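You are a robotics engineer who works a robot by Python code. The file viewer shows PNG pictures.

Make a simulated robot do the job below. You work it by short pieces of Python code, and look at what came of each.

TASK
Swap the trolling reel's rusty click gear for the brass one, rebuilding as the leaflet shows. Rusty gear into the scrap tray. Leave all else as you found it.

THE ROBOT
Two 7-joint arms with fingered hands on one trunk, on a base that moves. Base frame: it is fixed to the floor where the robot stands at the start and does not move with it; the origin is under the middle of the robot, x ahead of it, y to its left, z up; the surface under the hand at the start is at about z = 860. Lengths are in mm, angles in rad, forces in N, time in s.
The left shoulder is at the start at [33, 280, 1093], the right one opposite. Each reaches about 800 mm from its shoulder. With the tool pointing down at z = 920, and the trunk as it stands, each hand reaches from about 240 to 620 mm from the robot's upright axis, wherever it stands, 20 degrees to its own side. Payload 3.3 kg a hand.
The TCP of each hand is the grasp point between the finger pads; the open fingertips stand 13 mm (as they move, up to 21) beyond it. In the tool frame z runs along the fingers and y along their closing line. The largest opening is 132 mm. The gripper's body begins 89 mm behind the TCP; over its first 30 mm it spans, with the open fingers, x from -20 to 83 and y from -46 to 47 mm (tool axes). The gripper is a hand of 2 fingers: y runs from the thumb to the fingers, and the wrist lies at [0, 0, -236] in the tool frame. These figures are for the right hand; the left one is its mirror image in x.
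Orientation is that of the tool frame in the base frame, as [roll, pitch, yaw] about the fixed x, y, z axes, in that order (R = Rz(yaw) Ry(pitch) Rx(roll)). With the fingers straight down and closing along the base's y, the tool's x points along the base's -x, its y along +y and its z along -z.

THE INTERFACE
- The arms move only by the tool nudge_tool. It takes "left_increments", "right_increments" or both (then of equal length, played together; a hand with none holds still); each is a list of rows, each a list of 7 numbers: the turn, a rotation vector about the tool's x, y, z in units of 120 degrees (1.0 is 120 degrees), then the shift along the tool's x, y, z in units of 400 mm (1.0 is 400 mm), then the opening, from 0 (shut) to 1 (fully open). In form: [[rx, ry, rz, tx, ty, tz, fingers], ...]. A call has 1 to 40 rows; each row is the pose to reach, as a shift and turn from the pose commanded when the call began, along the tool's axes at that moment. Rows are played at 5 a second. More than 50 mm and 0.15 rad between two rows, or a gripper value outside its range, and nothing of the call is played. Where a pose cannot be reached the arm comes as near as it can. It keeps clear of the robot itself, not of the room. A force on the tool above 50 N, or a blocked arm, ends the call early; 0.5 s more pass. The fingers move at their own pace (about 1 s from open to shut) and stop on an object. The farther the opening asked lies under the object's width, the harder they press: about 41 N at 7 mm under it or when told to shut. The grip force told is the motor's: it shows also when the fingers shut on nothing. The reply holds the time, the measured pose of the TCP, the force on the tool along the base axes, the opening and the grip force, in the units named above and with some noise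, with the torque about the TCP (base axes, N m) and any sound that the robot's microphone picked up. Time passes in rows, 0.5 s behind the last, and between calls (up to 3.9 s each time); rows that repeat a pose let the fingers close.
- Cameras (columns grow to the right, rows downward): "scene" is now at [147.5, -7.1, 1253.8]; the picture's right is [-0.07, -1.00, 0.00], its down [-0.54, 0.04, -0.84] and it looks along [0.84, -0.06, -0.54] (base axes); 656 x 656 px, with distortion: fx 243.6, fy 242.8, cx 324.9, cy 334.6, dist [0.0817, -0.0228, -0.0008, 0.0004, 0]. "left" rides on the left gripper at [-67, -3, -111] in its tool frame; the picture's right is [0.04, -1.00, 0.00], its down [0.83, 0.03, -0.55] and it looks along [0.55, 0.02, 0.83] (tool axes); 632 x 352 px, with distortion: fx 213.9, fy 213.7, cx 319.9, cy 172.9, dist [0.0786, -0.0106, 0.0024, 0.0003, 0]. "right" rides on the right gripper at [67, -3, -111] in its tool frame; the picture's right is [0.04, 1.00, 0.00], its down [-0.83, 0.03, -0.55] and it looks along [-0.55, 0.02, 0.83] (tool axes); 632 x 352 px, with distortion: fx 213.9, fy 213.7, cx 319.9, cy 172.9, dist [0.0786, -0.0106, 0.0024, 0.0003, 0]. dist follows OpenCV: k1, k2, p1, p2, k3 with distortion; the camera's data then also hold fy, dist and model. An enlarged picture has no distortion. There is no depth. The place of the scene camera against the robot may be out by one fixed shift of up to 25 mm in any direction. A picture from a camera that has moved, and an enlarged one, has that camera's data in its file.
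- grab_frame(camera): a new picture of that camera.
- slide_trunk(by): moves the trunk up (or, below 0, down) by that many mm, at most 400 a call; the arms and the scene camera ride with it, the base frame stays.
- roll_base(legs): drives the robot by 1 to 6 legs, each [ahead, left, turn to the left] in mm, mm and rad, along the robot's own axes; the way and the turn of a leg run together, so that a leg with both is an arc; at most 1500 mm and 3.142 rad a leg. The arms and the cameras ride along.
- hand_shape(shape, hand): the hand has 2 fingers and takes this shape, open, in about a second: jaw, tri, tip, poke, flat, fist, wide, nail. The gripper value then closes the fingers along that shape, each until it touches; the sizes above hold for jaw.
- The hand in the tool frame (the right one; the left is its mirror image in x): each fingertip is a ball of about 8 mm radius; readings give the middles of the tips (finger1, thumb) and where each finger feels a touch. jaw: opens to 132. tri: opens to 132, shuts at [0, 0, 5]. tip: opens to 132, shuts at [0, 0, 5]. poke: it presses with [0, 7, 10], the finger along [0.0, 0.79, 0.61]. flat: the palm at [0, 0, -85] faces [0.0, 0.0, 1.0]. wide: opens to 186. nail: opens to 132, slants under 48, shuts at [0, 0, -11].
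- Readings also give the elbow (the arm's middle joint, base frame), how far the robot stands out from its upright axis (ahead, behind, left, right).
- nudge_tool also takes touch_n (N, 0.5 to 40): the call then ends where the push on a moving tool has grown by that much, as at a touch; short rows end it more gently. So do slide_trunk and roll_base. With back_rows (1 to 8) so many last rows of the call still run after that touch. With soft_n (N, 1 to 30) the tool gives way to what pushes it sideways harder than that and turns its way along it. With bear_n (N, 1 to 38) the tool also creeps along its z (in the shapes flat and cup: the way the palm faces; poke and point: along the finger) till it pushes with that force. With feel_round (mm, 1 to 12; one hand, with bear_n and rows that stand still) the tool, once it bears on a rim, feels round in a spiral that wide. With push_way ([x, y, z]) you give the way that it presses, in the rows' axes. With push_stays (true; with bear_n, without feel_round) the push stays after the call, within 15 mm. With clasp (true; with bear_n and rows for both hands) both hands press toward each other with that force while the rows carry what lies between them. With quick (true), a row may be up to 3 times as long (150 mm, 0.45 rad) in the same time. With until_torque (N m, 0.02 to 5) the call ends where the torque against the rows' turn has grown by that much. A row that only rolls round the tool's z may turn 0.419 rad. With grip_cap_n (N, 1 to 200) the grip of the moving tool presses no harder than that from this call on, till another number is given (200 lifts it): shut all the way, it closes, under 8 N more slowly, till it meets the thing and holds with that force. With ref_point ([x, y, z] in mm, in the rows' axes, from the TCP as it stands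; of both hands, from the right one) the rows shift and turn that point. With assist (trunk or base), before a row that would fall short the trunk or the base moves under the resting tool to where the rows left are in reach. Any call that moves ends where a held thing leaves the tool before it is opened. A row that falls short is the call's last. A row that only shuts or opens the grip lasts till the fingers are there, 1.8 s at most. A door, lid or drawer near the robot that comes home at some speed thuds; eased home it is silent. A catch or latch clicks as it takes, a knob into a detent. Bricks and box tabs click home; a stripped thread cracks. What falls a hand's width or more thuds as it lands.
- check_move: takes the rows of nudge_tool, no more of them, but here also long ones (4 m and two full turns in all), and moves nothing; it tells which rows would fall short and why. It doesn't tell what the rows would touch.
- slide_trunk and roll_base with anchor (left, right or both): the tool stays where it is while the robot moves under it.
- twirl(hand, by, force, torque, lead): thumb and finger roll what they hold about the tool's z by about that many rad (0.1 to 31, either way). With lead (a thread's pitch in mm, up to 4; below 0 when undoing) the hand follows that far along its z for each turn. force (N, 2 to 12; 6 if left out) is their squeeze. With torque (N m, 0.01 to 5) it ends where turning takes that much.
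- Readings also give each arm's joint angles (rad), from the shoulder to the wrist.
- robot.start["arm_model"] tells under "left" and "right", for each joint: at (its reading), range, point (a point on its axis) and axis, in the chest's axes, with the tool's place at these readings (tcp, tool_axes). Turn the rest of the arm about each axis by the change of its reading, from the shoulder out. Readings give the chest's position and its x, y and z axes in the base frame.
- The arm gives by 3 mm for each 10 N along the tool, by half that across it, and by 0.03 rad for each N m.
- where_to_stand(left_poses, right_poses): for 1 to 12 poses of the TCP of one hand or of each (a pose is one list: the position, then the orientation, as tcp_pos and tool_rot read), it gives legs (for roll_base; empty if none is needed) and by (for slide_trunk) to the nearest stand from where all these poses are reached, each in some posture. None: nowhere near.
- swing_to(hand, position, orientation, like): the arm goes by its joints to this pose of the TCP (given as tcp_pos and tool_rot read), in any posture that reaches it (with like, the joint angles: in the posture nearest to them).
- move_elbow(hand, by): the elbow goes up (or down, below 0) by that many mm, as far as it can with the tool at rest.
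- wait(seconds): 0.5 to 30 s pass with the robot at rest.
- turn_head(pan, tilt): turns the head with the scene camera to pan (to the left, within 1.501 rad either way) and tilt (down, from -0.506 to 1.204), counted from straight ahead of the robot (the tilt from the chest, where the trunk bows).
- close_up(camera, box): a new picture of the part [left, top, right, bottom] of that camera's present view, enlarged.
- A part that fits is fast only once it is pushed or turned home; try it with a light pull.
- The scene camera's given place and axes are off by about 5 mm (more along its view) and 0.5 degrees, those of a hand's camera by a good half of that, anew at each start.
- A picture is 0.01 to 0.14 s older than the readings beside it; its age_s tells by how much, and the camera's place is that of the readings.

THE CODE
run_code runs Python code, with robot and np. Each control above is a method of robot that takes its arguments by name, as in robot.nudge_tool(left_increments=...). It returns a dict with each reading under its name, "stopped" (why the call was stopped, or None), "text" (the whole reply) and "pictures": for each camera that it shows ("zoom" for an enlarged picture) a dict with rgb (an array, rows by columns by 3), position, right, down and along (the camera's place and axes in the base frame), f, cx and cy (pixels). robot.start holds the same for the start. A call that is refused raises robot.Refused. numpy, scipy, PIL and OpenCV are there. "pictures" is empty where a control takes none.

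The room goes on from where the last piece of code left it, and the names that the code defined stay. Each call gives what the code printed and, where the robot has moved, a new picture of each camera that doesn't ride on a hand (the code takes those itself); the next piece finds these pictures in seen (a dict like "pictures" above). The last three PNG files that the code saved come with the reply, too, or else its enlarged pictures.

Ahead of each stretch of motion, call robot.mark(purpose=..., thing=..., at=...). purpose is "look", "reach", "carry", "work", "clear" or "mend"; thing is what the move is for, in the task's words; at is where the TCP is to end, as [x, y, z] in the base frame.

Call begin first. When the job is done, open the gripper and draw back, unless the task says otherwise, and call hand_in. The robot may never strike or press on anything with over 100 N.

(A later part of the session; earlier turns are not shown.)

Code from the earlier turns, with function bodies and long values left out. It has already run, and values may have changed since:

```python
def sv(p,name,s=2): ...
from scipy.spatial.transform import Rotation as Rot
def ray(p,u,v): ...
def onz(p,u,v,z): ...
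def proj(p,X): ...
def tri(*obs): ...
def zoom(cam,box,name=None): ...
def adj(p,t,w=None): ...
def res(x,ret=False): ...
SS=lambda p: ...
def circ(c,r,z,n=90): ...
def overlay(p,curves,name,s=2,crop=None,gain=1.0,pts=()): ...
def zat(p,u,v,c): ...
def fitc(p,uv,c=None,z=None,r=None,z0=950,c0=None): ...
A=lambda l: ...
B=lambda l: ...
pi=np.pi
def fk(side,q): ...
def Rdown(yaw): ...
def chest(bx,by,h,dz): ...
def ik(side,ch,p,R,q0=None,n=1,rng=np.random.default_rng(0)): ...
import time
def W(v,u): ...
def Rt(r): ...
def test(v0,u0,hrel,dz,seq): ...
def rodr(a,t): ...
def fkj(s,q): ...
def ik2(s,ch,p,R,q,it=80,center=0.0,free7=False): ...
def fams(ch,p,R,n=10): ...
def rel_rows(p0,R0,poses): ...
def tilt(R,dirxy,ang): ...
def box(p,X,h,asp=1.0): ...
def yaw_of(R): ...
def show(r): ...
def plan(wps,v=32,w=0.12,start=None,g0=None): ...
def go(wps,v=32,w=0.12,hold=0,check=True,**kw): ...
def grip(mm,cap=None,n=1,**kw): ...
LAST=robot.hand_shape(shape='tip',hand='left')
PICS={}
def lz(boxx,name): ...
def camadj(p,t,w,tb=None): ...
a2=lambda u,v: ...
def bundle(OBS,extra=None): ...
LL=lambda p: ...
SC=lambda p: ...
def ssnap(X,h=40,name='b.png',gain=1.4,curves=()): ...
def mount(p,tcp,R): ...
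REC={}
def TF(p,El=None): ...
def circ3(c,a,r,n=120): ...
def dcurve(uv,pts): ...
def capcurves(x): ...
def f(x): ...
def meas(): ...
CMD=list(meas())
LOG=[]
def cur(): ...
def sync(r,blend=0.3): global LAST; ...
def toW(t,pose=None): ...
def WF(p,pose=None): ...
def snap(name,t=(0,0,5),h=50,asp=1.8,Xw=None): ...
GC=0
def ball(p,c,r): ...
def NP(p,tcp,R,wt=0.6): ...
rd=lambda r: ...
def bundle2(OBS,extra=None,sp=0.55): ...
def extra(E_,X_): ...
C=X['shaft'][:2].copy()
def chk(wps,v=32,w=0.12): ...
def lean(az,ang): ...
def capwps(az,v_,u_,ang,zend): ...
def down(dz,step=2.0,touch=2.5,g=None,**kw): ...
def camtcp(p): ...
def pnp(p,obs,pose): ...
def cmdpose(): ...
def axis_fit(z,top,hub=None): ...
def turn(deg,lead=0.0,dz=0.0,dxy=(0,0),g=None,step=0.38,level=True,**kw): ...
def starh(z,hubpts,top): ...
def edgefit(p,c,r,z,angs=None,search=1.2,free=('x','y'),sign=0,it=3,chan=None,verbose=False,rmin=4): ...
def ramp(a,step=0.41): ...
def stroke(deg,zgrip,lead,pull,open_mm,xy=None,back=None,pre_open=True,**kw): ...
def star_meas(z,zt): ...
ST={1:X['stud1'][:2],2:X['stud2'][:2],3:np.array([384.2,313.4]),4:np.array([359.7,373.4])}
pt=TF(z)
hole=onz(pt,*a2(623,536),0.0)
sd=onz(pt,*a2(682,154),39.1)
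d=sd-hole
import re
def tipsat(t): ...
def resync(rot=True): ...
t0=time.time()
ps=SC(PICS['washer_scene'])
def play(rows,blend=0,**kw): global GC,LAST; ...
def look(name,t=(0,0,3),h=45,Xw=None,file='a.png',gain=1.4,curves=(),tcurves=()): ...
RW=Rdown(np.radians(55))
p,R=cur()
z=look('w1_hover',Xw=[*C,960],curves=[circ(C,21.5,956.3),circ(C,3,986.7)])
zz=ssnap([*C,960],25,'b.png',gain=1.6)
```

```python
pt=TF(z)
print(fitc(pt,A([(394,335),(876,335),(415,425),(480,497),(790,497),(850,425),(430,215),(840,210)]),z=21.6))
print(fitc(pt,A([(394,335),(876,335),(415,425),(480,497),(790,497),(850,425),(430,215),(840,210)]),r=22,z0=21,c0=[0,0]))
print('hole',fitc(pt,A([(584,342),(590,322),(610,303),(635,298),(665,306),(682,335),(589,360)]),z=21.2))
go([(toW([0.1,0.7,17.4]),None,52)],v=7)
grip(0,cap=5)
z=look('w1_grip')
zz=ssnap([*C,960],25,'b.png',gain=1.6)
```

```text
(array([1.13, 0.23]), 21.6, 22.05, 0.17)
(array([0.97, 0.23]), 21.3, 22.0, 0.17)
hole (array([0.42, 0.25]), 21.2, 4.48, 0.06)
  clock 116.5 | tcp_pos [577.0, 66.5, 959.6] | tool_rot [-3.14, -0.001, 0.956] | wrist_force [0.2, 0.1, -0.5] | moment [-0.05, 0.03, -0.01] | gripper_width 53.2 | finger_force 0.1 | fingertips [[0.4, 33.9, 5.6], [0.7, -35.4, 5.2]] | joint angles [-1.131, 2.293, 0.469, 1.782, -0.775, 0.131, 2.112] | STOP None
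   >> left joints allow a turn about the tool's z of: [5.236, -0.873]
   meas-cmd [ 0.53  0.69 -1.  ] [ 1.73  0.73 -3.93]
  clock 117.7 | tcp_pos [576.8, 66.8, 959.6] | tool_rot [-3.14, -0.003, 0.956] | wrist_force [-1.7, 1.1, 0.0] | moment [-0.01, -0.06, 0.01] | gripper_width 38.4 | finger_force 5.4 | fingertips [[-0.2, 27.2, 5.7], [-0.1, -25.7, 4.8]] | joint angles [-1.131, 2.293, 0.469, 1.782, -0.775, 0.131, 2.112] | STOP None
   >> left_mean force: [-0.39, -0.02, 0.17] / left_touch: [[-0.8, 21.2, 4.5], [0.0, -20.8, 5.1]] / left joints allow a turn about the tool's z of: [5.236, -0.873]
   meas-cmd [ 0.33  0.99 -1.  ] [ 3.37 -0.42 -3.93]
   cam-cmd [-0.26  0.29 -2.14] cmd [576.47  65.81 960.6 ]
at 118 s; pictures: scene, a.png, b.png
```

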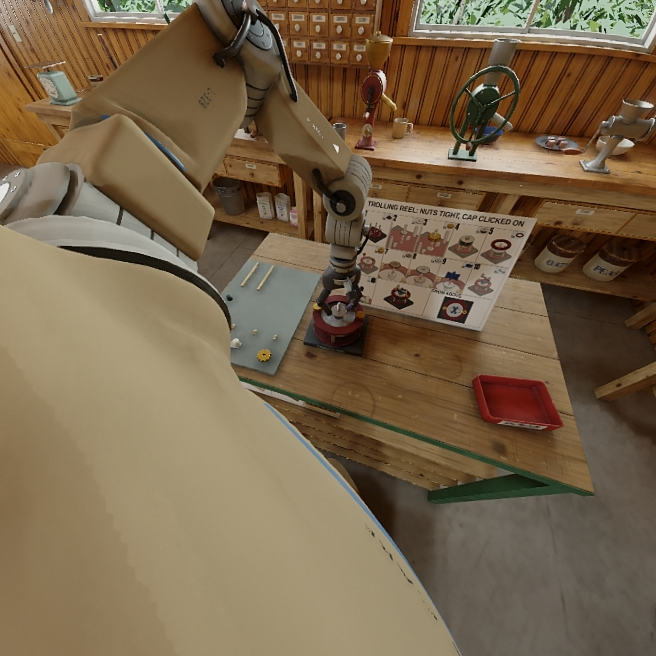

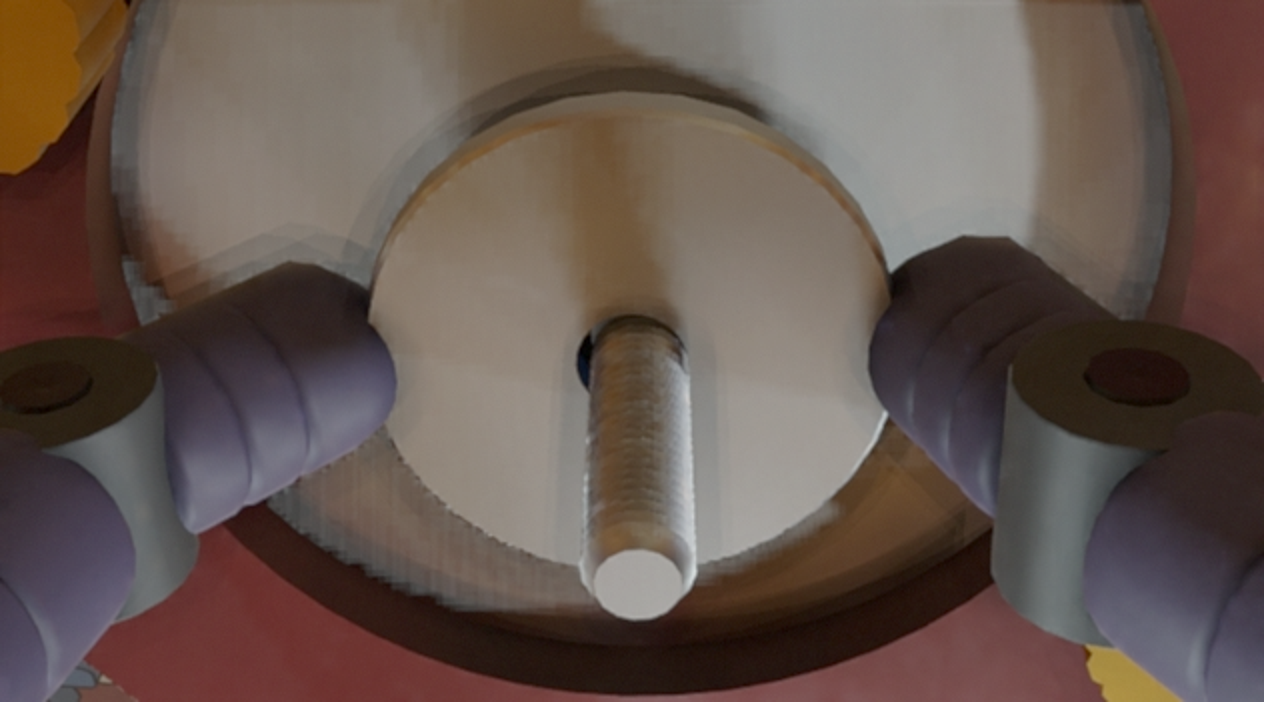

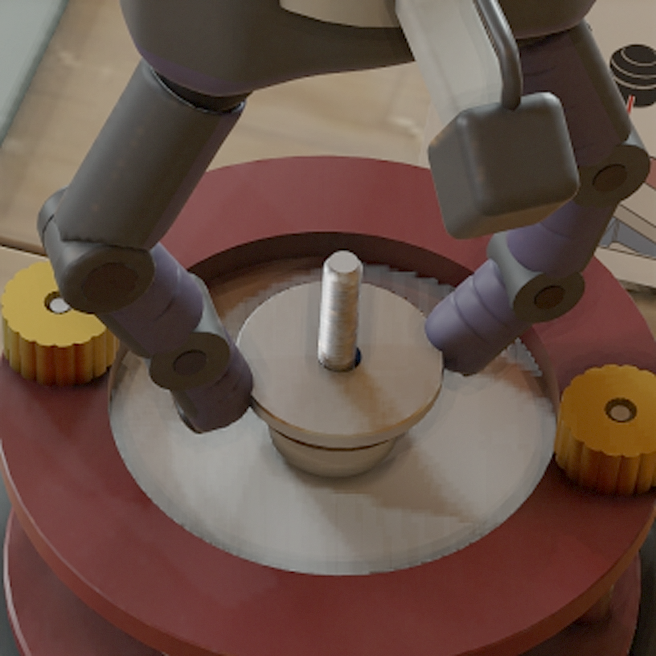

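```python
REC['w1']=cur()
robot.mark(purpose='carry',thing='steel washer',at=[*map(float,ST[2]),884])
r=down(-46,step=5,touch=5)
z=look('w1_up')
zz=ssnap([*C,970],25,'b.png',gain=1.6);PICS['w2_scene']=zz
```

```text
clock 120.2 | tcp_pos [577.0, 66.2, 1005.6] | tool_rot [-3.142, -0.003, 0.956] | wrist_force [0.3, -0.2, -0.4] | moment [-0.04, -0.01, 0.02] | gripper_width 38.3 | finger_force 5.0 | fingertips [[-0.2, 27.2, 5.7], [-0.1, -25.7, 4.8]] | joint angles [-0.969, 2.272, 0.461, 1.852, -0.876, 0.194, 2.126] | STOP None
   >> left_touch: [[-1.2, 20.9, 5.3], [1.3, -19.9, 5.0]] / left joints allow a turn about the tool's z of: [5.236, -0.873]
   meas-cmd [ 0.53  0.39 -1.  ] [ 2.22 -2.06 -3.93]
   cam-cmd [ 0.02 -1.08  0.01] cmd [ 576.47   65.81 1006.6 ]
at 120 s; pictures: scene, a.png, b.png
```

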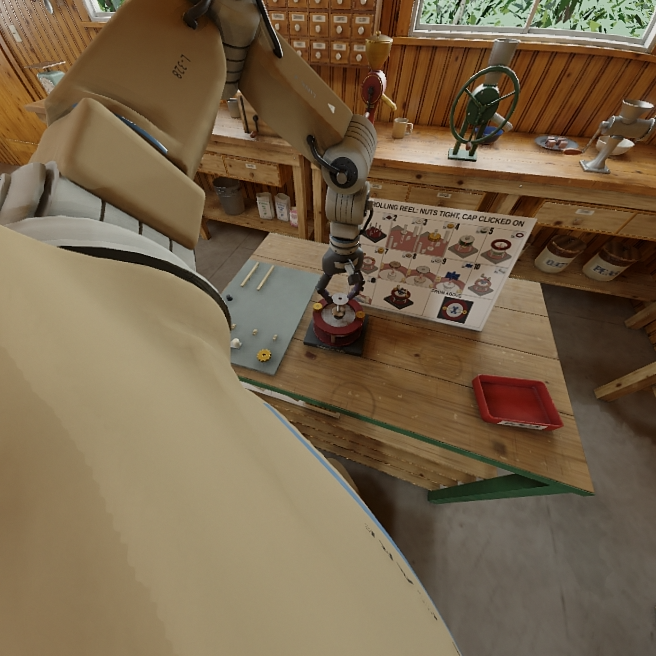

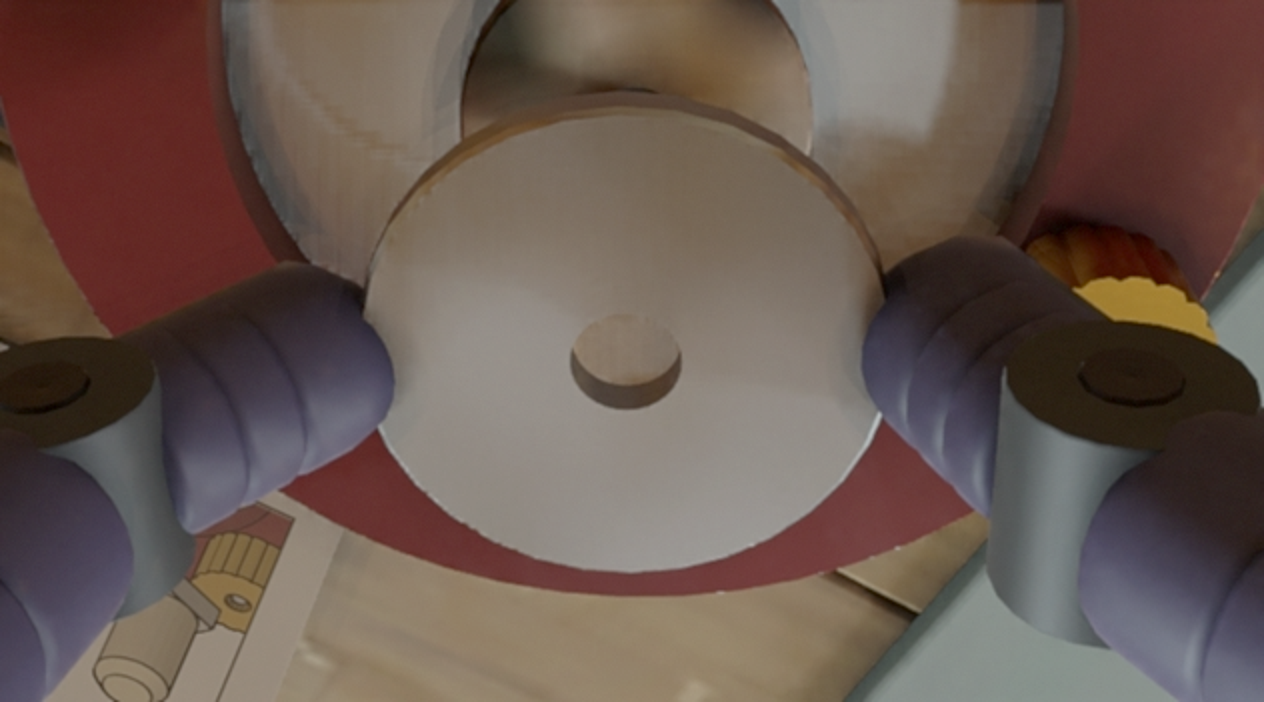

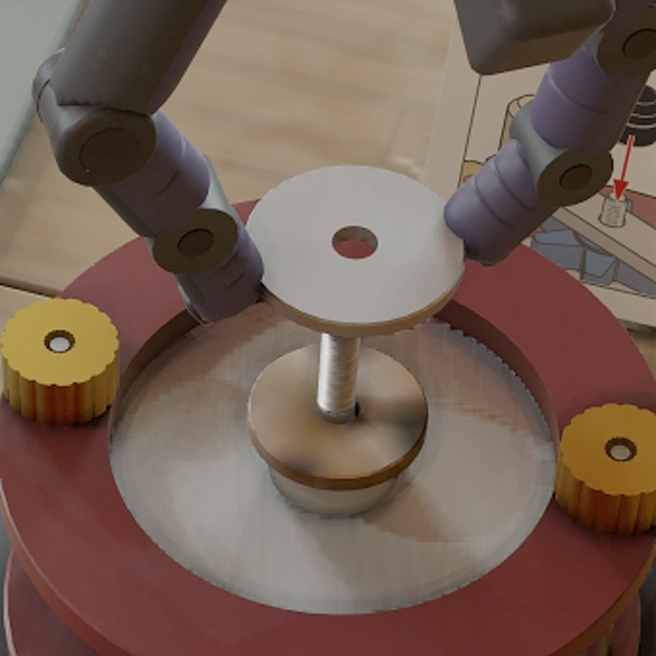

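```python
pt=TF(z)
print('rim',fitc(pt,A([(363,300),(886,290),(400,210),(385,440),(470,525),(630,571),(790,522),(870,435)]),r=22,z0=3,c0=[0,0]))
print('hole',fitc(pt,A([(571,362),(682,360),(626,314),(626,409)]),z=3.0),'hole bottom',zat(pt,*a2(626,386),onz(pt,*a2(626,409),3.0)))
p,R=cur()
hv=np.r_[ST[2],910]+RW@[20,0,0]
go([([*W(545,-20),1002],None,0,50),(hv,None,0)],v=28)
z=look('w1_stud',t=(-10,0,10),h=50,curves=[circ(ST[2],2.9,879.4)])
```

```text
rim (array([0.9 , 0.85]), 4.0, 22.0, 0.1)
hole (array([0.54, 0.72]), 3.0, 4.54, 0.0) hole bottom [5.07 1.01 6.61]
  clock 123.0 | tcp_pos [422.1, 265.3, 911.0] | tool_rot [-3.142, -0.001, 0.956] | wrist_force [-0.2, -0.1, -0.9] | moment [-0.02, -0.01, 0.03] | gripper_width 38.2 | finger_force 5.0 | fingertips [[-0.2, 27.2, 5.7], [-0.1, -25.7, 4.8]] | joint angles [-0.091, 1.843, -0.944, 1.934, -0.506, -0.047, 1.491] | STOP None
   >> left_touch: [[-1.2, 21.2, 5.1], [0.8, -19.5, 4.6]] / left joints allow a turn about the tool's z of: [4.712, -1.571]
   meas-cmd [ 0.15 -0.18  1.  ] [ 0.58 -0.91 -3.93]
   cam-cmd [-0.14 -1.8   0.7 ] cmd [421.95 265.48 910.  ]
at 123 s; pictures: scene, a.png
```

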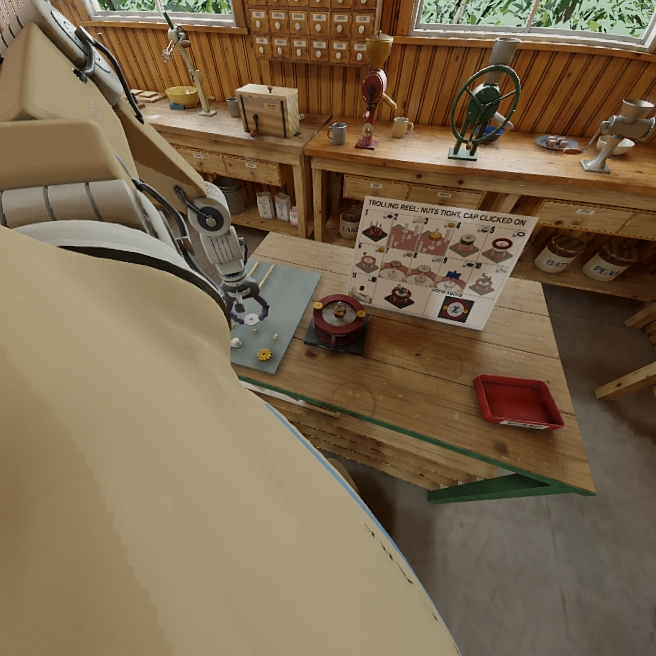

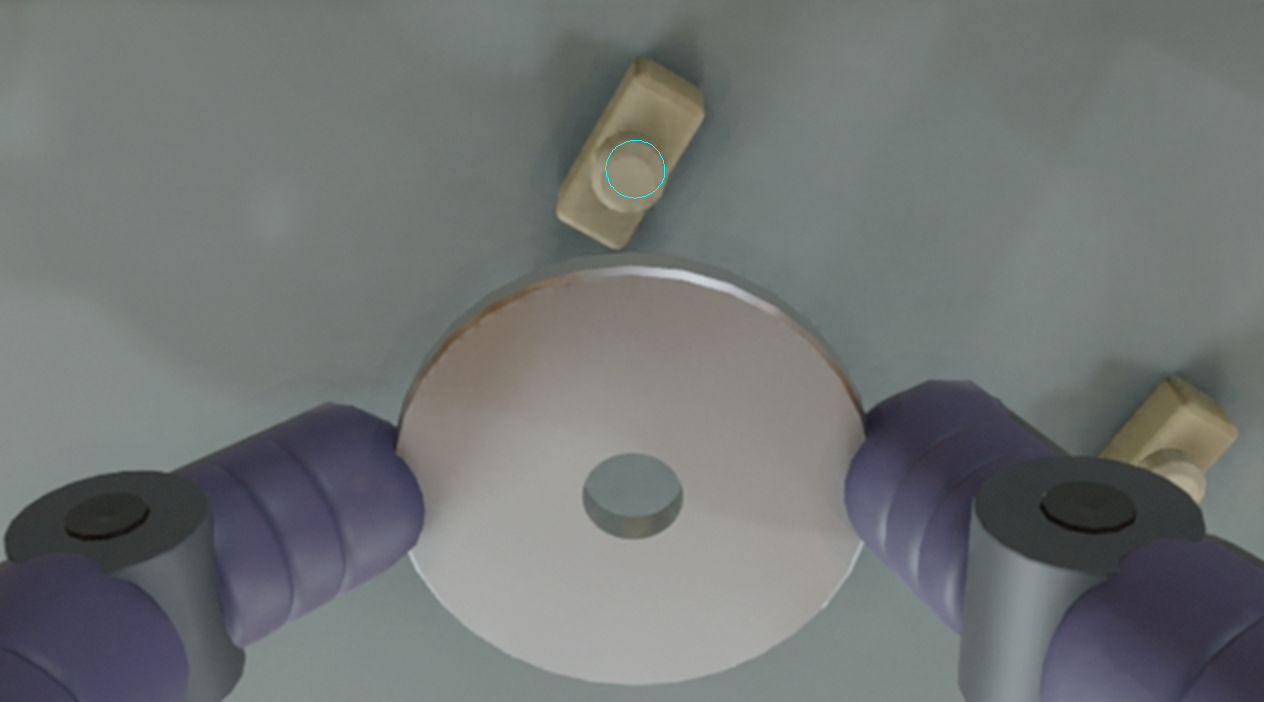

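```python
pt=TF(z)
hole=onz(pt,*a2(633,495.5),3.3);sd=onz(pt,*a2(632,180),31.3);print(hole,sd,toW(sd))
d=sd-hole
go([(toW([d[0],d[1],12]),None,0,6),(toW([d[0],d[1],20.5]),None,0)],v=[12,8])
z=look('w1_stud2',h=35)
```

```text
[0.9  0.83 3.3 ] [-18.66   0.36  31.3 ] [411.54 249.99 878.7 ]
  clock 124.3 | tcp_pos [410.9, 248.6, 888.7] | tool_rot [-3.142, -0.001, 0.956] | wrist_force [0.6, -0.7, -0.3] | moment [0.0, 0.05, 0.02] | gripper_width 38.2 | finger_force 5.1 | fingertips [[-0.2, 27.2, 5.7], [-0.1, -25.7, 4.8]] | joint angles [-0.106, 1.772, -0.944, 1.953, -0.508, -0.138, 1.494] | STOP None
   >> left_touch: [[-0.7, 20.9, 5.9], [1.4, -20.4, 4.6]] / left joints allow a turn about the tool's z of: [4.712, -1.396]
   meas-cmd [ 0.55 -1.13 -0.8 ] [ 0.58 -0.91 -3.93]
   cam-cmd [-0.46 -0.51 -0.77] cmd [410.35 249.73 889.5 ]
at 124 s; pictures: scene, a.png
```

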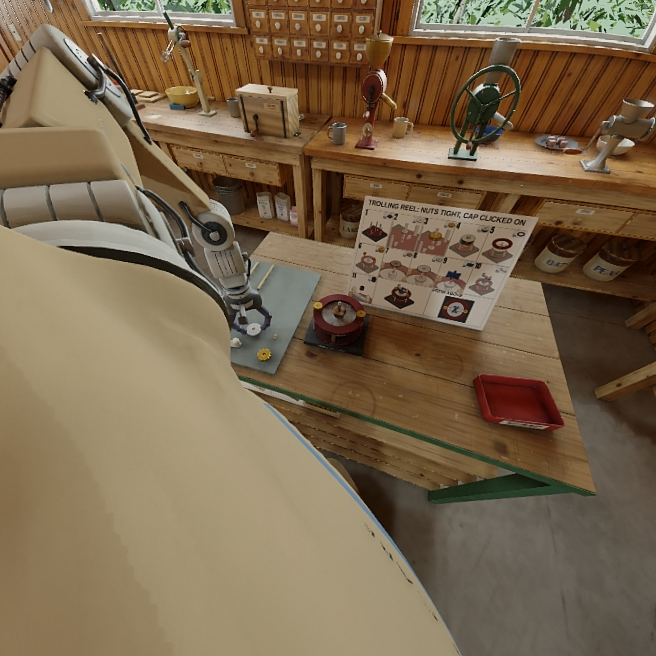

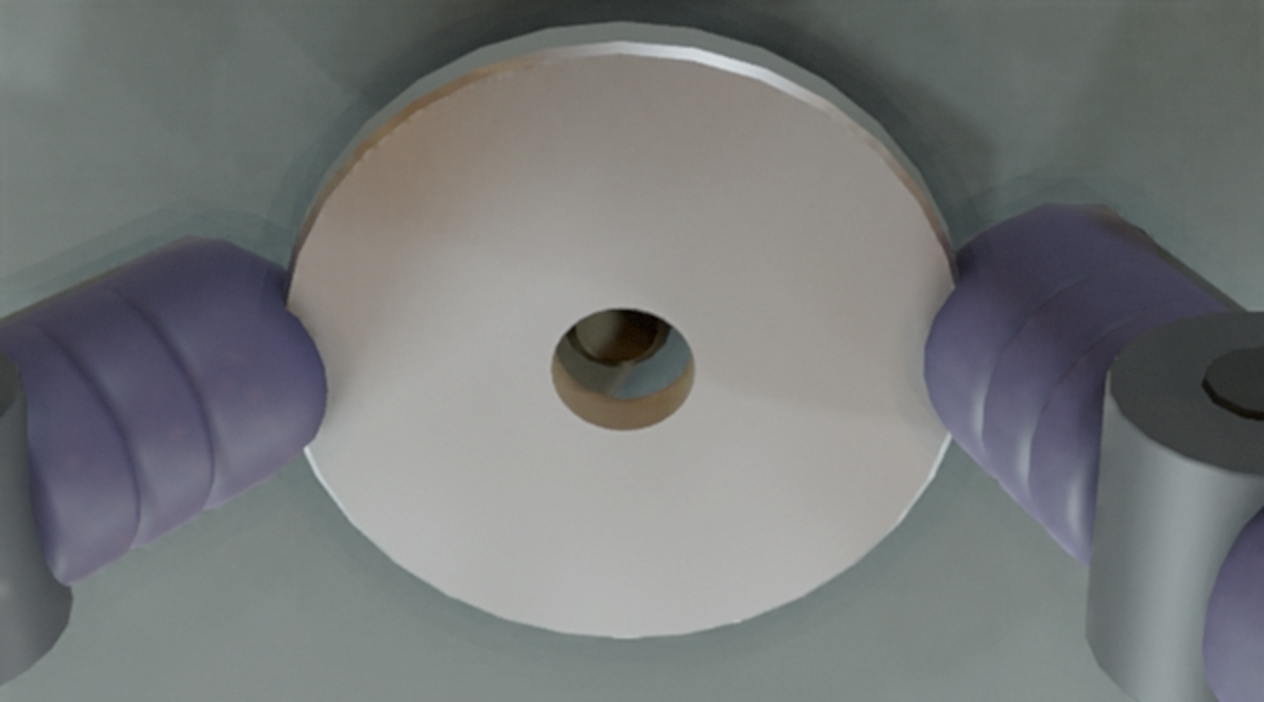

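```python
pt=TF(z)
hole=onz(pt,*a2(623,369),3.3);sd=fitc(pt,A([(575,330),(590,355),(616,364),(645,355),(660,330)]),z=9.3,r=2.9,c0=[0,0]);print(hole,sd)
d=np.clip(sd[0]-hole[:2],-1.5,1.5);print(d)
def lower(dz,dxy=(0,0),step=1.5,touch=2,**kw):
    n=int(np.ceil(abs(dz)/step));rows=[[0,0,0,dxy[0]/400,dxy[1]/400,dz*(i+1)/n/400,GC] for i in range(n)]
    return play(rows,touch_n=touch,**kw)
r=lower(9,d,step=1.2)
z=look('w1_stud3',h=35)
```

```text
[0.98 0.86 3.3 ] (array([1.3 , 1.32]), 9.3, 2.9, 0.04)
[0.32 0.46]
  clock 126.2 | tcp_pos [410.0, 250.2, 884.2] | tool_rot [-3.142, -0.001, 0.956] | wrist_force [1.1, -0.7, 0.0] | moment [-0.01, 0.02, 0.03] | gripper_width 38.4 | finger_force 5.0 | fingertips [[-0.2, 27.2, 5.7], [-0.1, -25.7, 4.8]] | joint angles [-0.11, 1.752, -0.944, 1.934, -0.504, -0.14, 1.482] | STOP stopped in row 7 (left hand): the force on the tool changed by as much as was asked; the commanded pose now lies on the row's line, as far along as the tool got
   >> left_touch: [[-0.2, 19.7, 4.6], [1.2, -20.7, 5.0]] / left joints allow a turn about the tool's z of: [4.538, -1.571] / stopped in row 7 (left hand): the force on the tool changed by as much as was asked; the commanded pose now lies on the row's line, as far along as the tool got
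   resync [409.97 250.39 883.92] moved [-0.93  0.66  3.42] 
   meas-cmd [ 0.03 -0.19  0.28] [ 0.58 -0.91 -3.93]
   cam-cmd [ 0.19 -0.41 -1.15] cmd [409.97 250.39 883.92]
at 126 s; pictures: scene, a.png
```

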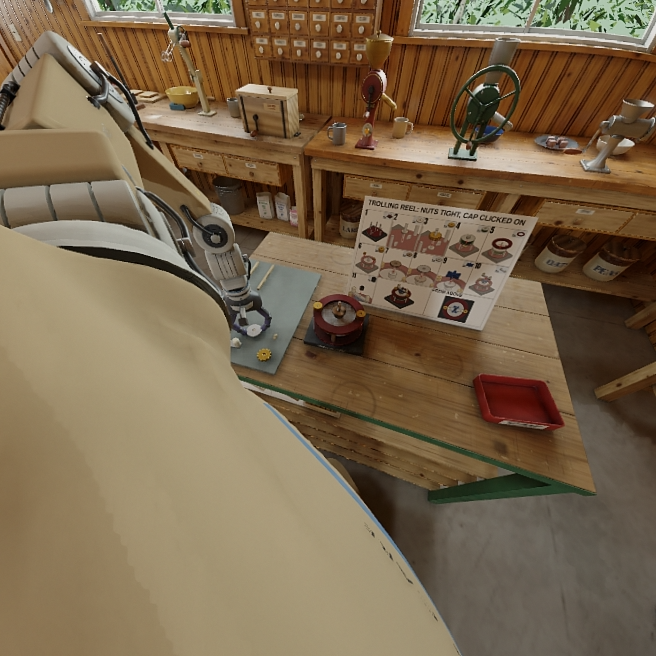

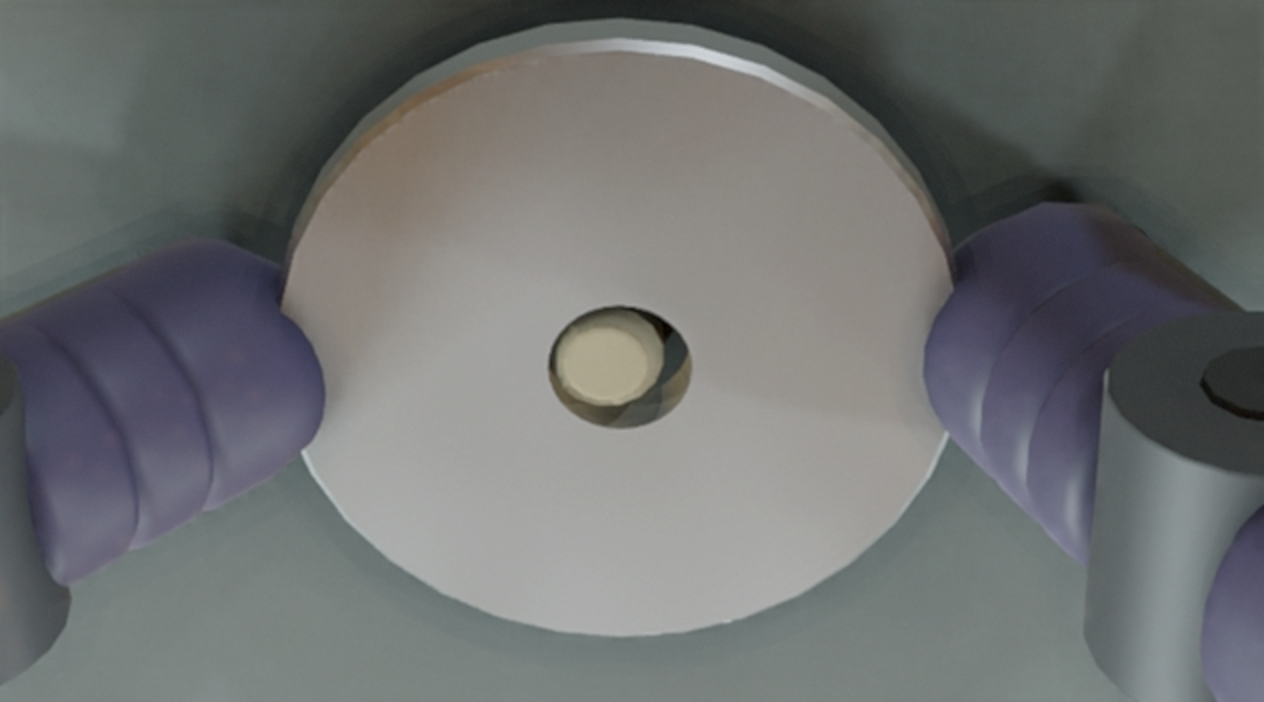

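```python
REC['w1_mat']=cur()
robot.mark(purpose='clear',thing='steel washer',at=[410,250,905])
grip(52)
z=look('w1_rel',h=35,file='c.png')
p,R=cur()
robot.mark(purpose='reach',thing='brown washer',at=[*map(float,C),956])
go([(p+[0,0,24],None,52,10),([*W(530,-30),1010],None,50,50),([*C,1014],RW,48,14),([*C,972],RW,48)],v=[12,32,30,10])
z=look('w2_hover',Xw=[*C,956],curves=[circ(C,19,952.3),circ(C,3,986.7)])
```

```text
clock 127.5 | tcp_pos [409.7, 250.2, 883.9] | tool_rot [-3.142, -0.001, 0.956] | wrist_force [0.8, 0.2, 0.1] | moment [-0.02, 0.01, 0.02] | gripper_width 53.8 | finger_force 0.0 | fingertips [[-0.2, 34.5, 4.7], [0.3, -35.1, 5.3]] | joint angles [-0.11, 1.752, -0.944, 1.936, -0.506, -0.143, 1.482] | STOP None
   >> left_mean force: [0.12, -0.25, 0.39] / left joints allow a turn about the tool's z of: [4.538, -1.571]
   meas-cmd [-0.27 -0.19 -0.02] [ 0.58 -0.91 -3.93]
   cam-cmd [-0.21 -0.46 -1.43] cmd [409.97 250.39 883.92]
  clock 131.5 | tcp_pos [576.7, 63.1, 971.3] | tool_rot [3.14, -0.001, 0.957] | wrist_force [-0.1, 0.1, 0.5] | moment [-0.02, -0.01, -0.01] | gripper_width 48.0 | finger_force 0.1 | fingertips [[0.0, 32.4, 4.1], [0.1, -33.4, 4.3]] | joint angles [-1.087, 2.286, 0.471, 1.808, -0.803, 0.141, 2.122] | STOP None
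   >> left joints allow a turn about the tool's z of: [5.236, -0.873]
   meas-cmd [ 0.86 -3.03 -0.7 ] [-0.1  -1.88 -2.93]
   cam-cmd [-0.53 -2.19 -1.19] cmd [575.84  66.13 972.  ]
at 132 s; pictures: scene, c.png, a.png
```

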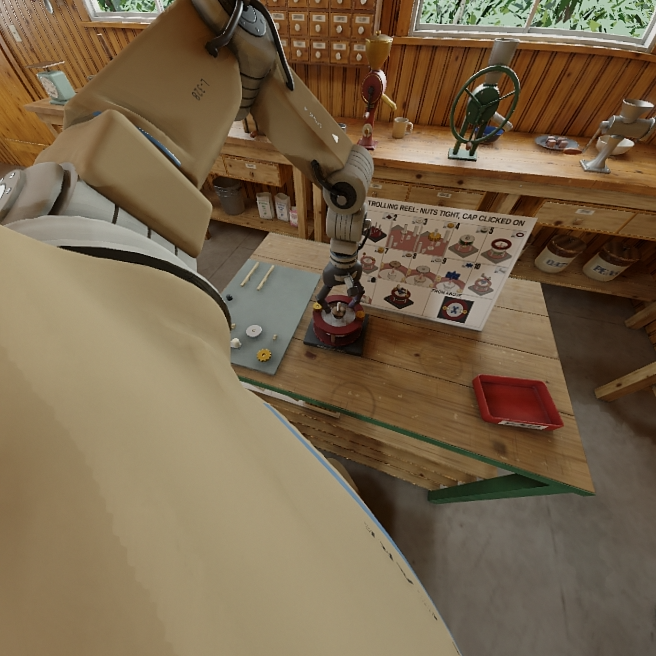

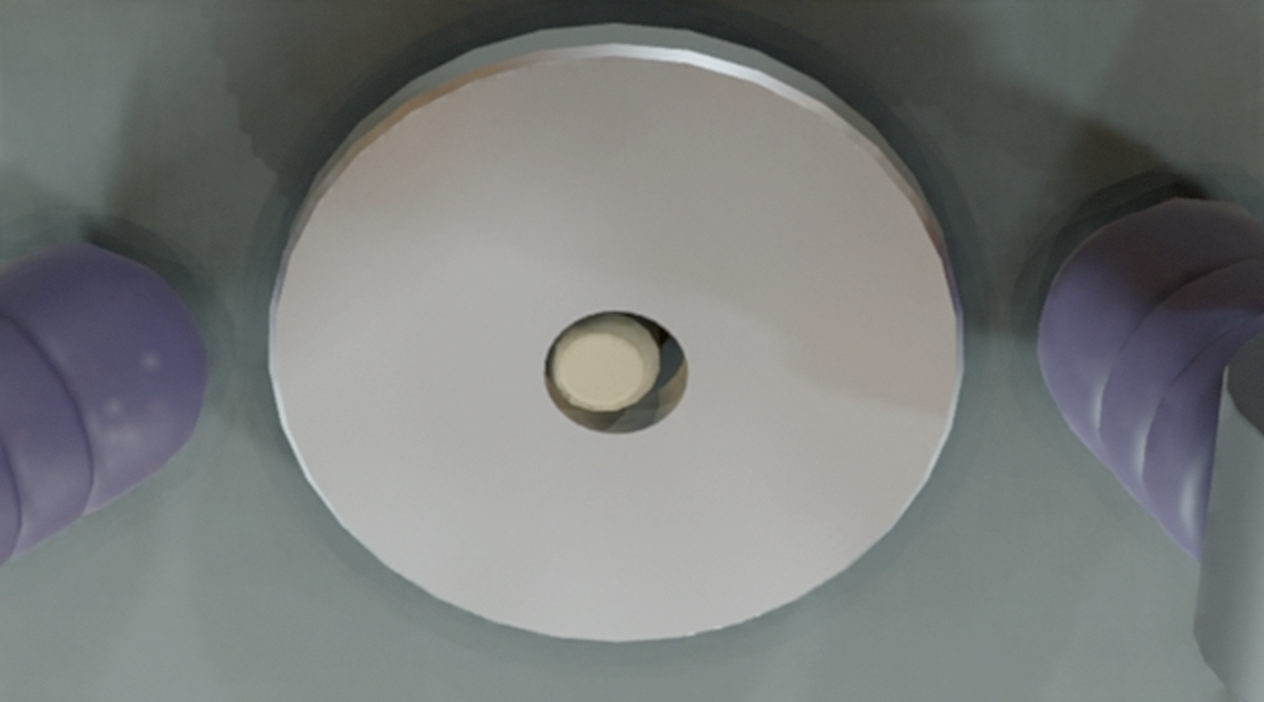

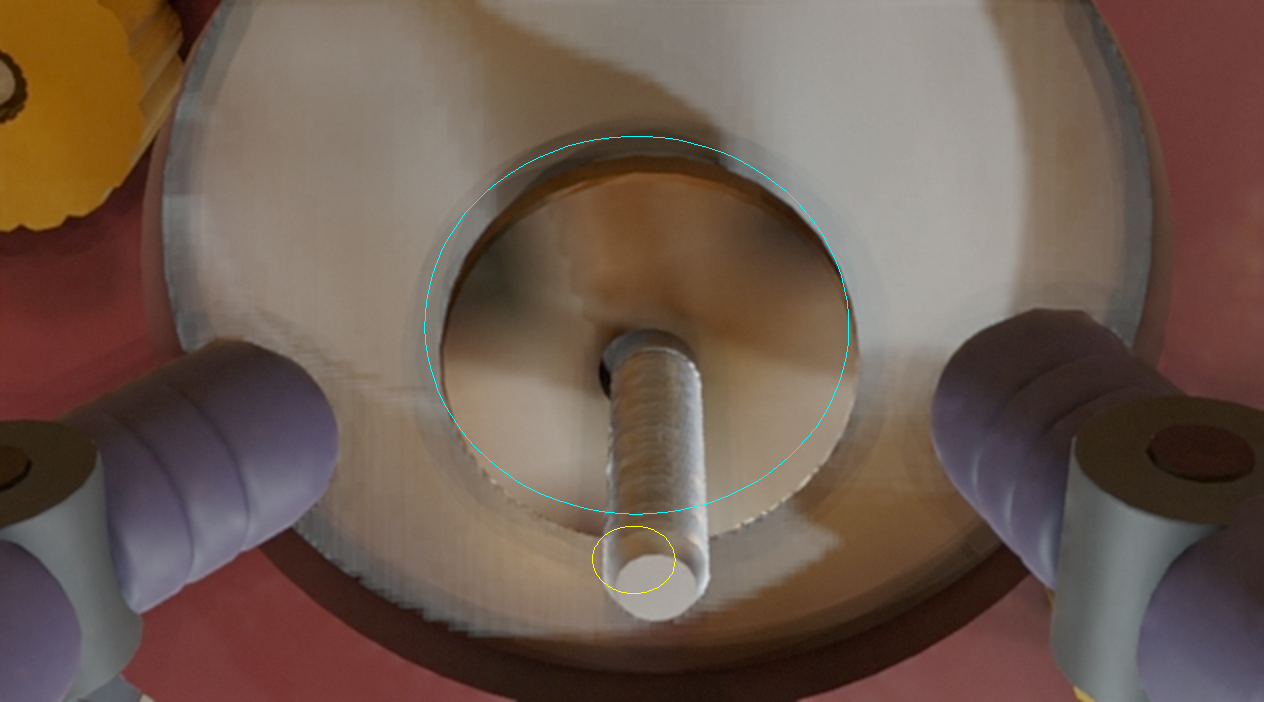

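```python
pt=TF(z)
fw=fitc(pt,A([(441,365),(858,345),(460,435),(520,510),(790,500),(840,435),(470,255),(640,172),(810,235)]),z=18.8);print(fw)
print('top',onz(pt,*a2(657,587),971-986.7))
d=fw[0]+[-0.3,0.5]
go([(toW([d[0]*.7,d[1]*.7,15.7]),None,47)],v=6)
z=look('w2_pre')
```

```text
(array([ 2.98, -1.05]), 18.8, 19.07, 0.24)
top [  1.79  -1.65 -15.7 ]
  clock 132.8 | tcp_pos [577.5, 66.5, 955.4] | tool_rot [3.14, 0.001, 0.956] | wrist_force [-0.2, -0.3, -0.6] | moment [0.0, -0.01, 0.0] | gripper_width 47.1 | finger_force 0.1 | fingertips [[0.0, 32.4, 4.1], [0.0, -32.1, 5.0]] | joint angles [-1.136, 2.288, 0.469, 1.778, -0.768, 0.126, 2.107] | STOP None
   >> left joints allow a turn about the tool's z of: [5.236, -0.873]
   meas-cmd [ 0.9  -1.38 -0.9 ] [-1.73 -0.73 -3.93]
   cam-cmd [ 0.54 -0.7   0.22] cmd [576.6   67.88 956.3 ]
at 133 s; pictures: scene, a.png
```

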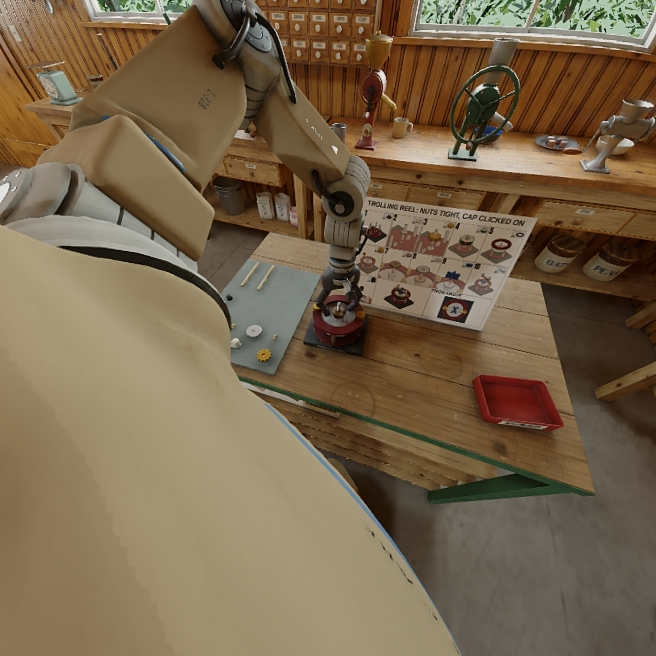

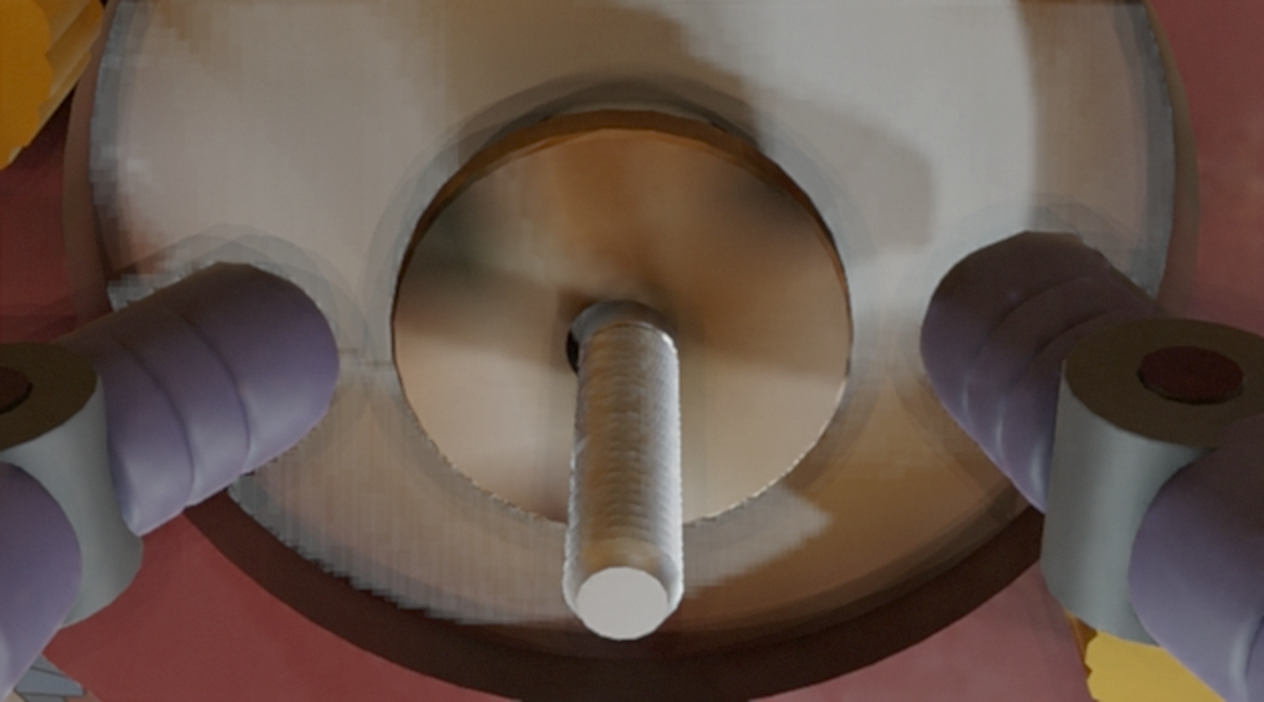

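```python
pt=TF(z)
print(fitc(pt,A([(391,335),(853,320),(415,420),(480,492),(770,488),(830,410),(425,215),(620,126),(810,205)]),r=19,z0=3,c0=[0,0]))
robot.mark(purpose='carry',thing='brown washer',at=[*map(float,ST[1]),884])
r=grip(0,cap=5)
REC['w2']=cur()
if r['left_gripper_width']>28:
    r=down(-49,step=5,touch=5)
    z=look('w2_up')
    zz=ssnap([*C,965],30,'b.png',gain=1.6);PICS['hub_scene']=zz
```

```text
(array([-1.  ,  1.11]), 3.4, 19.0, 0.25)
  clock 133.9 | tcp_pos [578.2, 67.0, 956.1] | tool_rot [3.14, 0.0, 0.958] | wrist_force [-0.1, 0.8, -0.7] | moment [0.0, 0.01, -0.06] | gripper_width 32.5 | finger_force 5.6 | fingertips [[0.1, 24.7, 5.0], [0.0, -22.9, 5.4]] | joint angles [-1.136, 2.285, 0.468, 1.778, -0.768, 0.127, 2.103] | STOP None
   >> left_mean force: [-0.13, 0.06, 0.22] / left_touch: [[1.5, 19.0, 5.3], [-1.0, -16.6, 4.5]] / left joints allow a turn about the tool's z of: [5.236, -0.873]
   meas-cmd [ 1.6  -0.88 -0.2 ] [-0.91 -1.3  -1.93]
  clock 136.3 | tcp_pos [576.4, 66.7, 1005.2] | tool_rot [3.138, 0.0, 0.958] | wrist_force [-0.6, 0.3, -0.9] | moment [0.02, 0.0, 0.0] | gripper_width 31.4 | finger_force 4.9 | fingertips [[0.1, 24.7, 5.0], [0.0, -22.9, 5.4]] | joint angles [-0.965, 2.265, 0.459, 1.848, -0.874, 0.195, 2.117] | STOP None
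   >> left_touch: [[1.7, 19.3, 4.5], [-0.9, -17.3, 4.7]] / left joints allow a turn about the tool's z of: [5.236, -0.873]
   meas-cmd [-0.2  -1.18 -0.1 ] [-2.06 -2.94 -1.93]
   cam-cmd [ 0.69 -1.06 -0.26] cmd [ 576.6    67.88 1005.3 ]
at 136 s; pictures: scene, a.png, b.png
```

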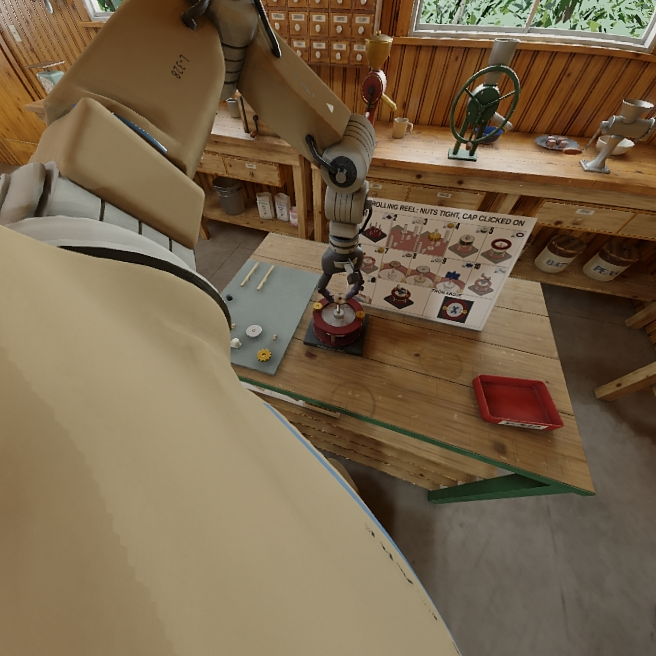

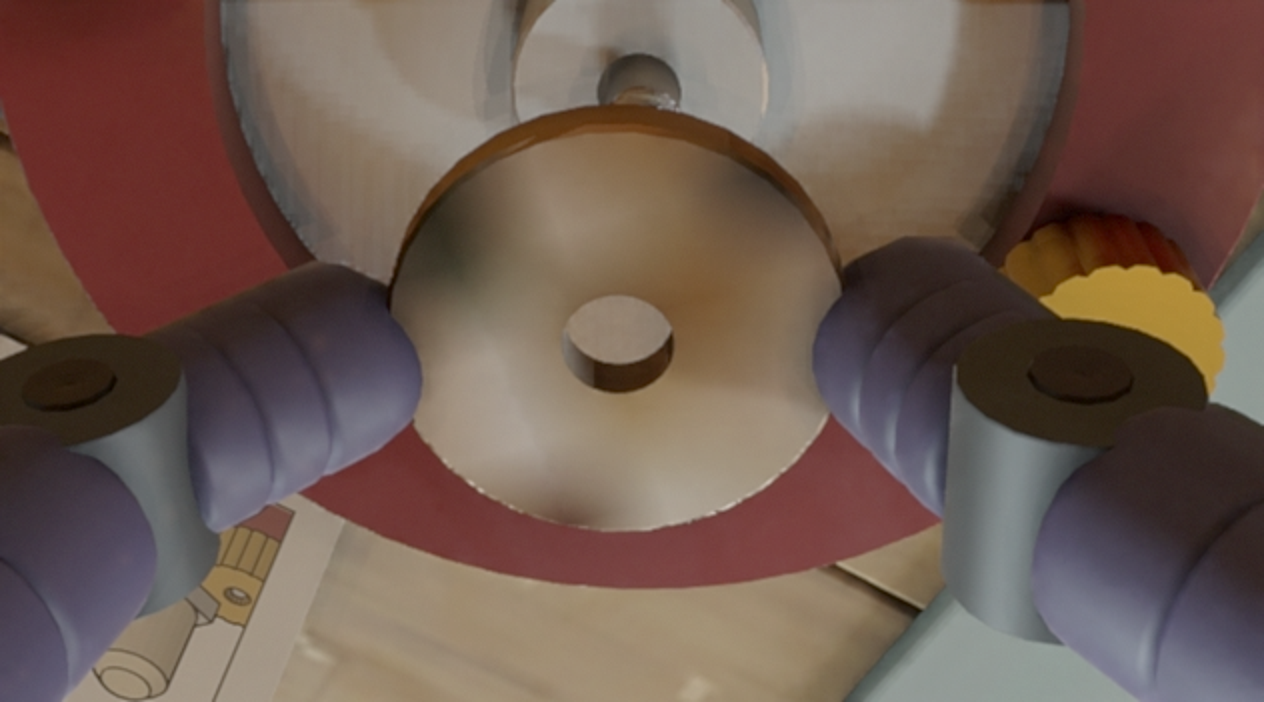

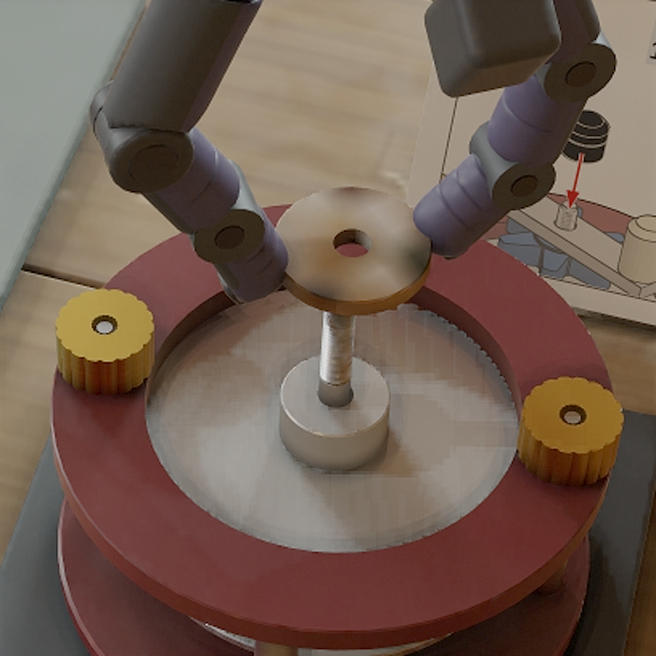

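```python
pt=TF(z);hole=onz(pt,*a2(618,344),3.0);print(hole)
tg=np.r_[ST[1]+[0.4,0.5],890.5]-RW@[hole[0],hole[1],0]
go([([*W(530,-50),1000],None,0,45),(tg+[0,0,25],None,0,14),(tg,None,0)],v=[28,28,9])
z=look('w2_stud',h=35)
zz=ssnap([*ST[1],880],25,'b.png',gain=1.4)
```

```text
[-1.23  1.33  3.  ]
  clock 139.1 | tcp_pos [437.8, 189.3, 889.5] | tool_rot [-3.139, 0.001, 0.958] | wrist_force [-0.2, -0.6, -0.2] | moment [-0.03, 0.02, -0.02] | gripper_width 31.4 | finger_force 5.3 | fingertips [[0.1, 24.7, 5.0], [0.0, -22.9, 5.4]] | joint angles [-0.353, 1.599, -0.389, 2.005, -0.866, -0.265, 1.621] | STOP None
   >> left_touch: [[1.2, 18.9, 5.9], [-1.8, -16.2, 4.6]] / left joints allow a turn about the tool's z of: [4.712, -1.396]
   meas-cmd [ 2.96 -1.51 -1.  ] [ 0.67  2.7  -1.93]
   cam-cmd [ 1.53 -1.    0.63] cmd [434.84 190.81 890.5 ]
at 139 s; pictures: scene, a.png, b.png
```

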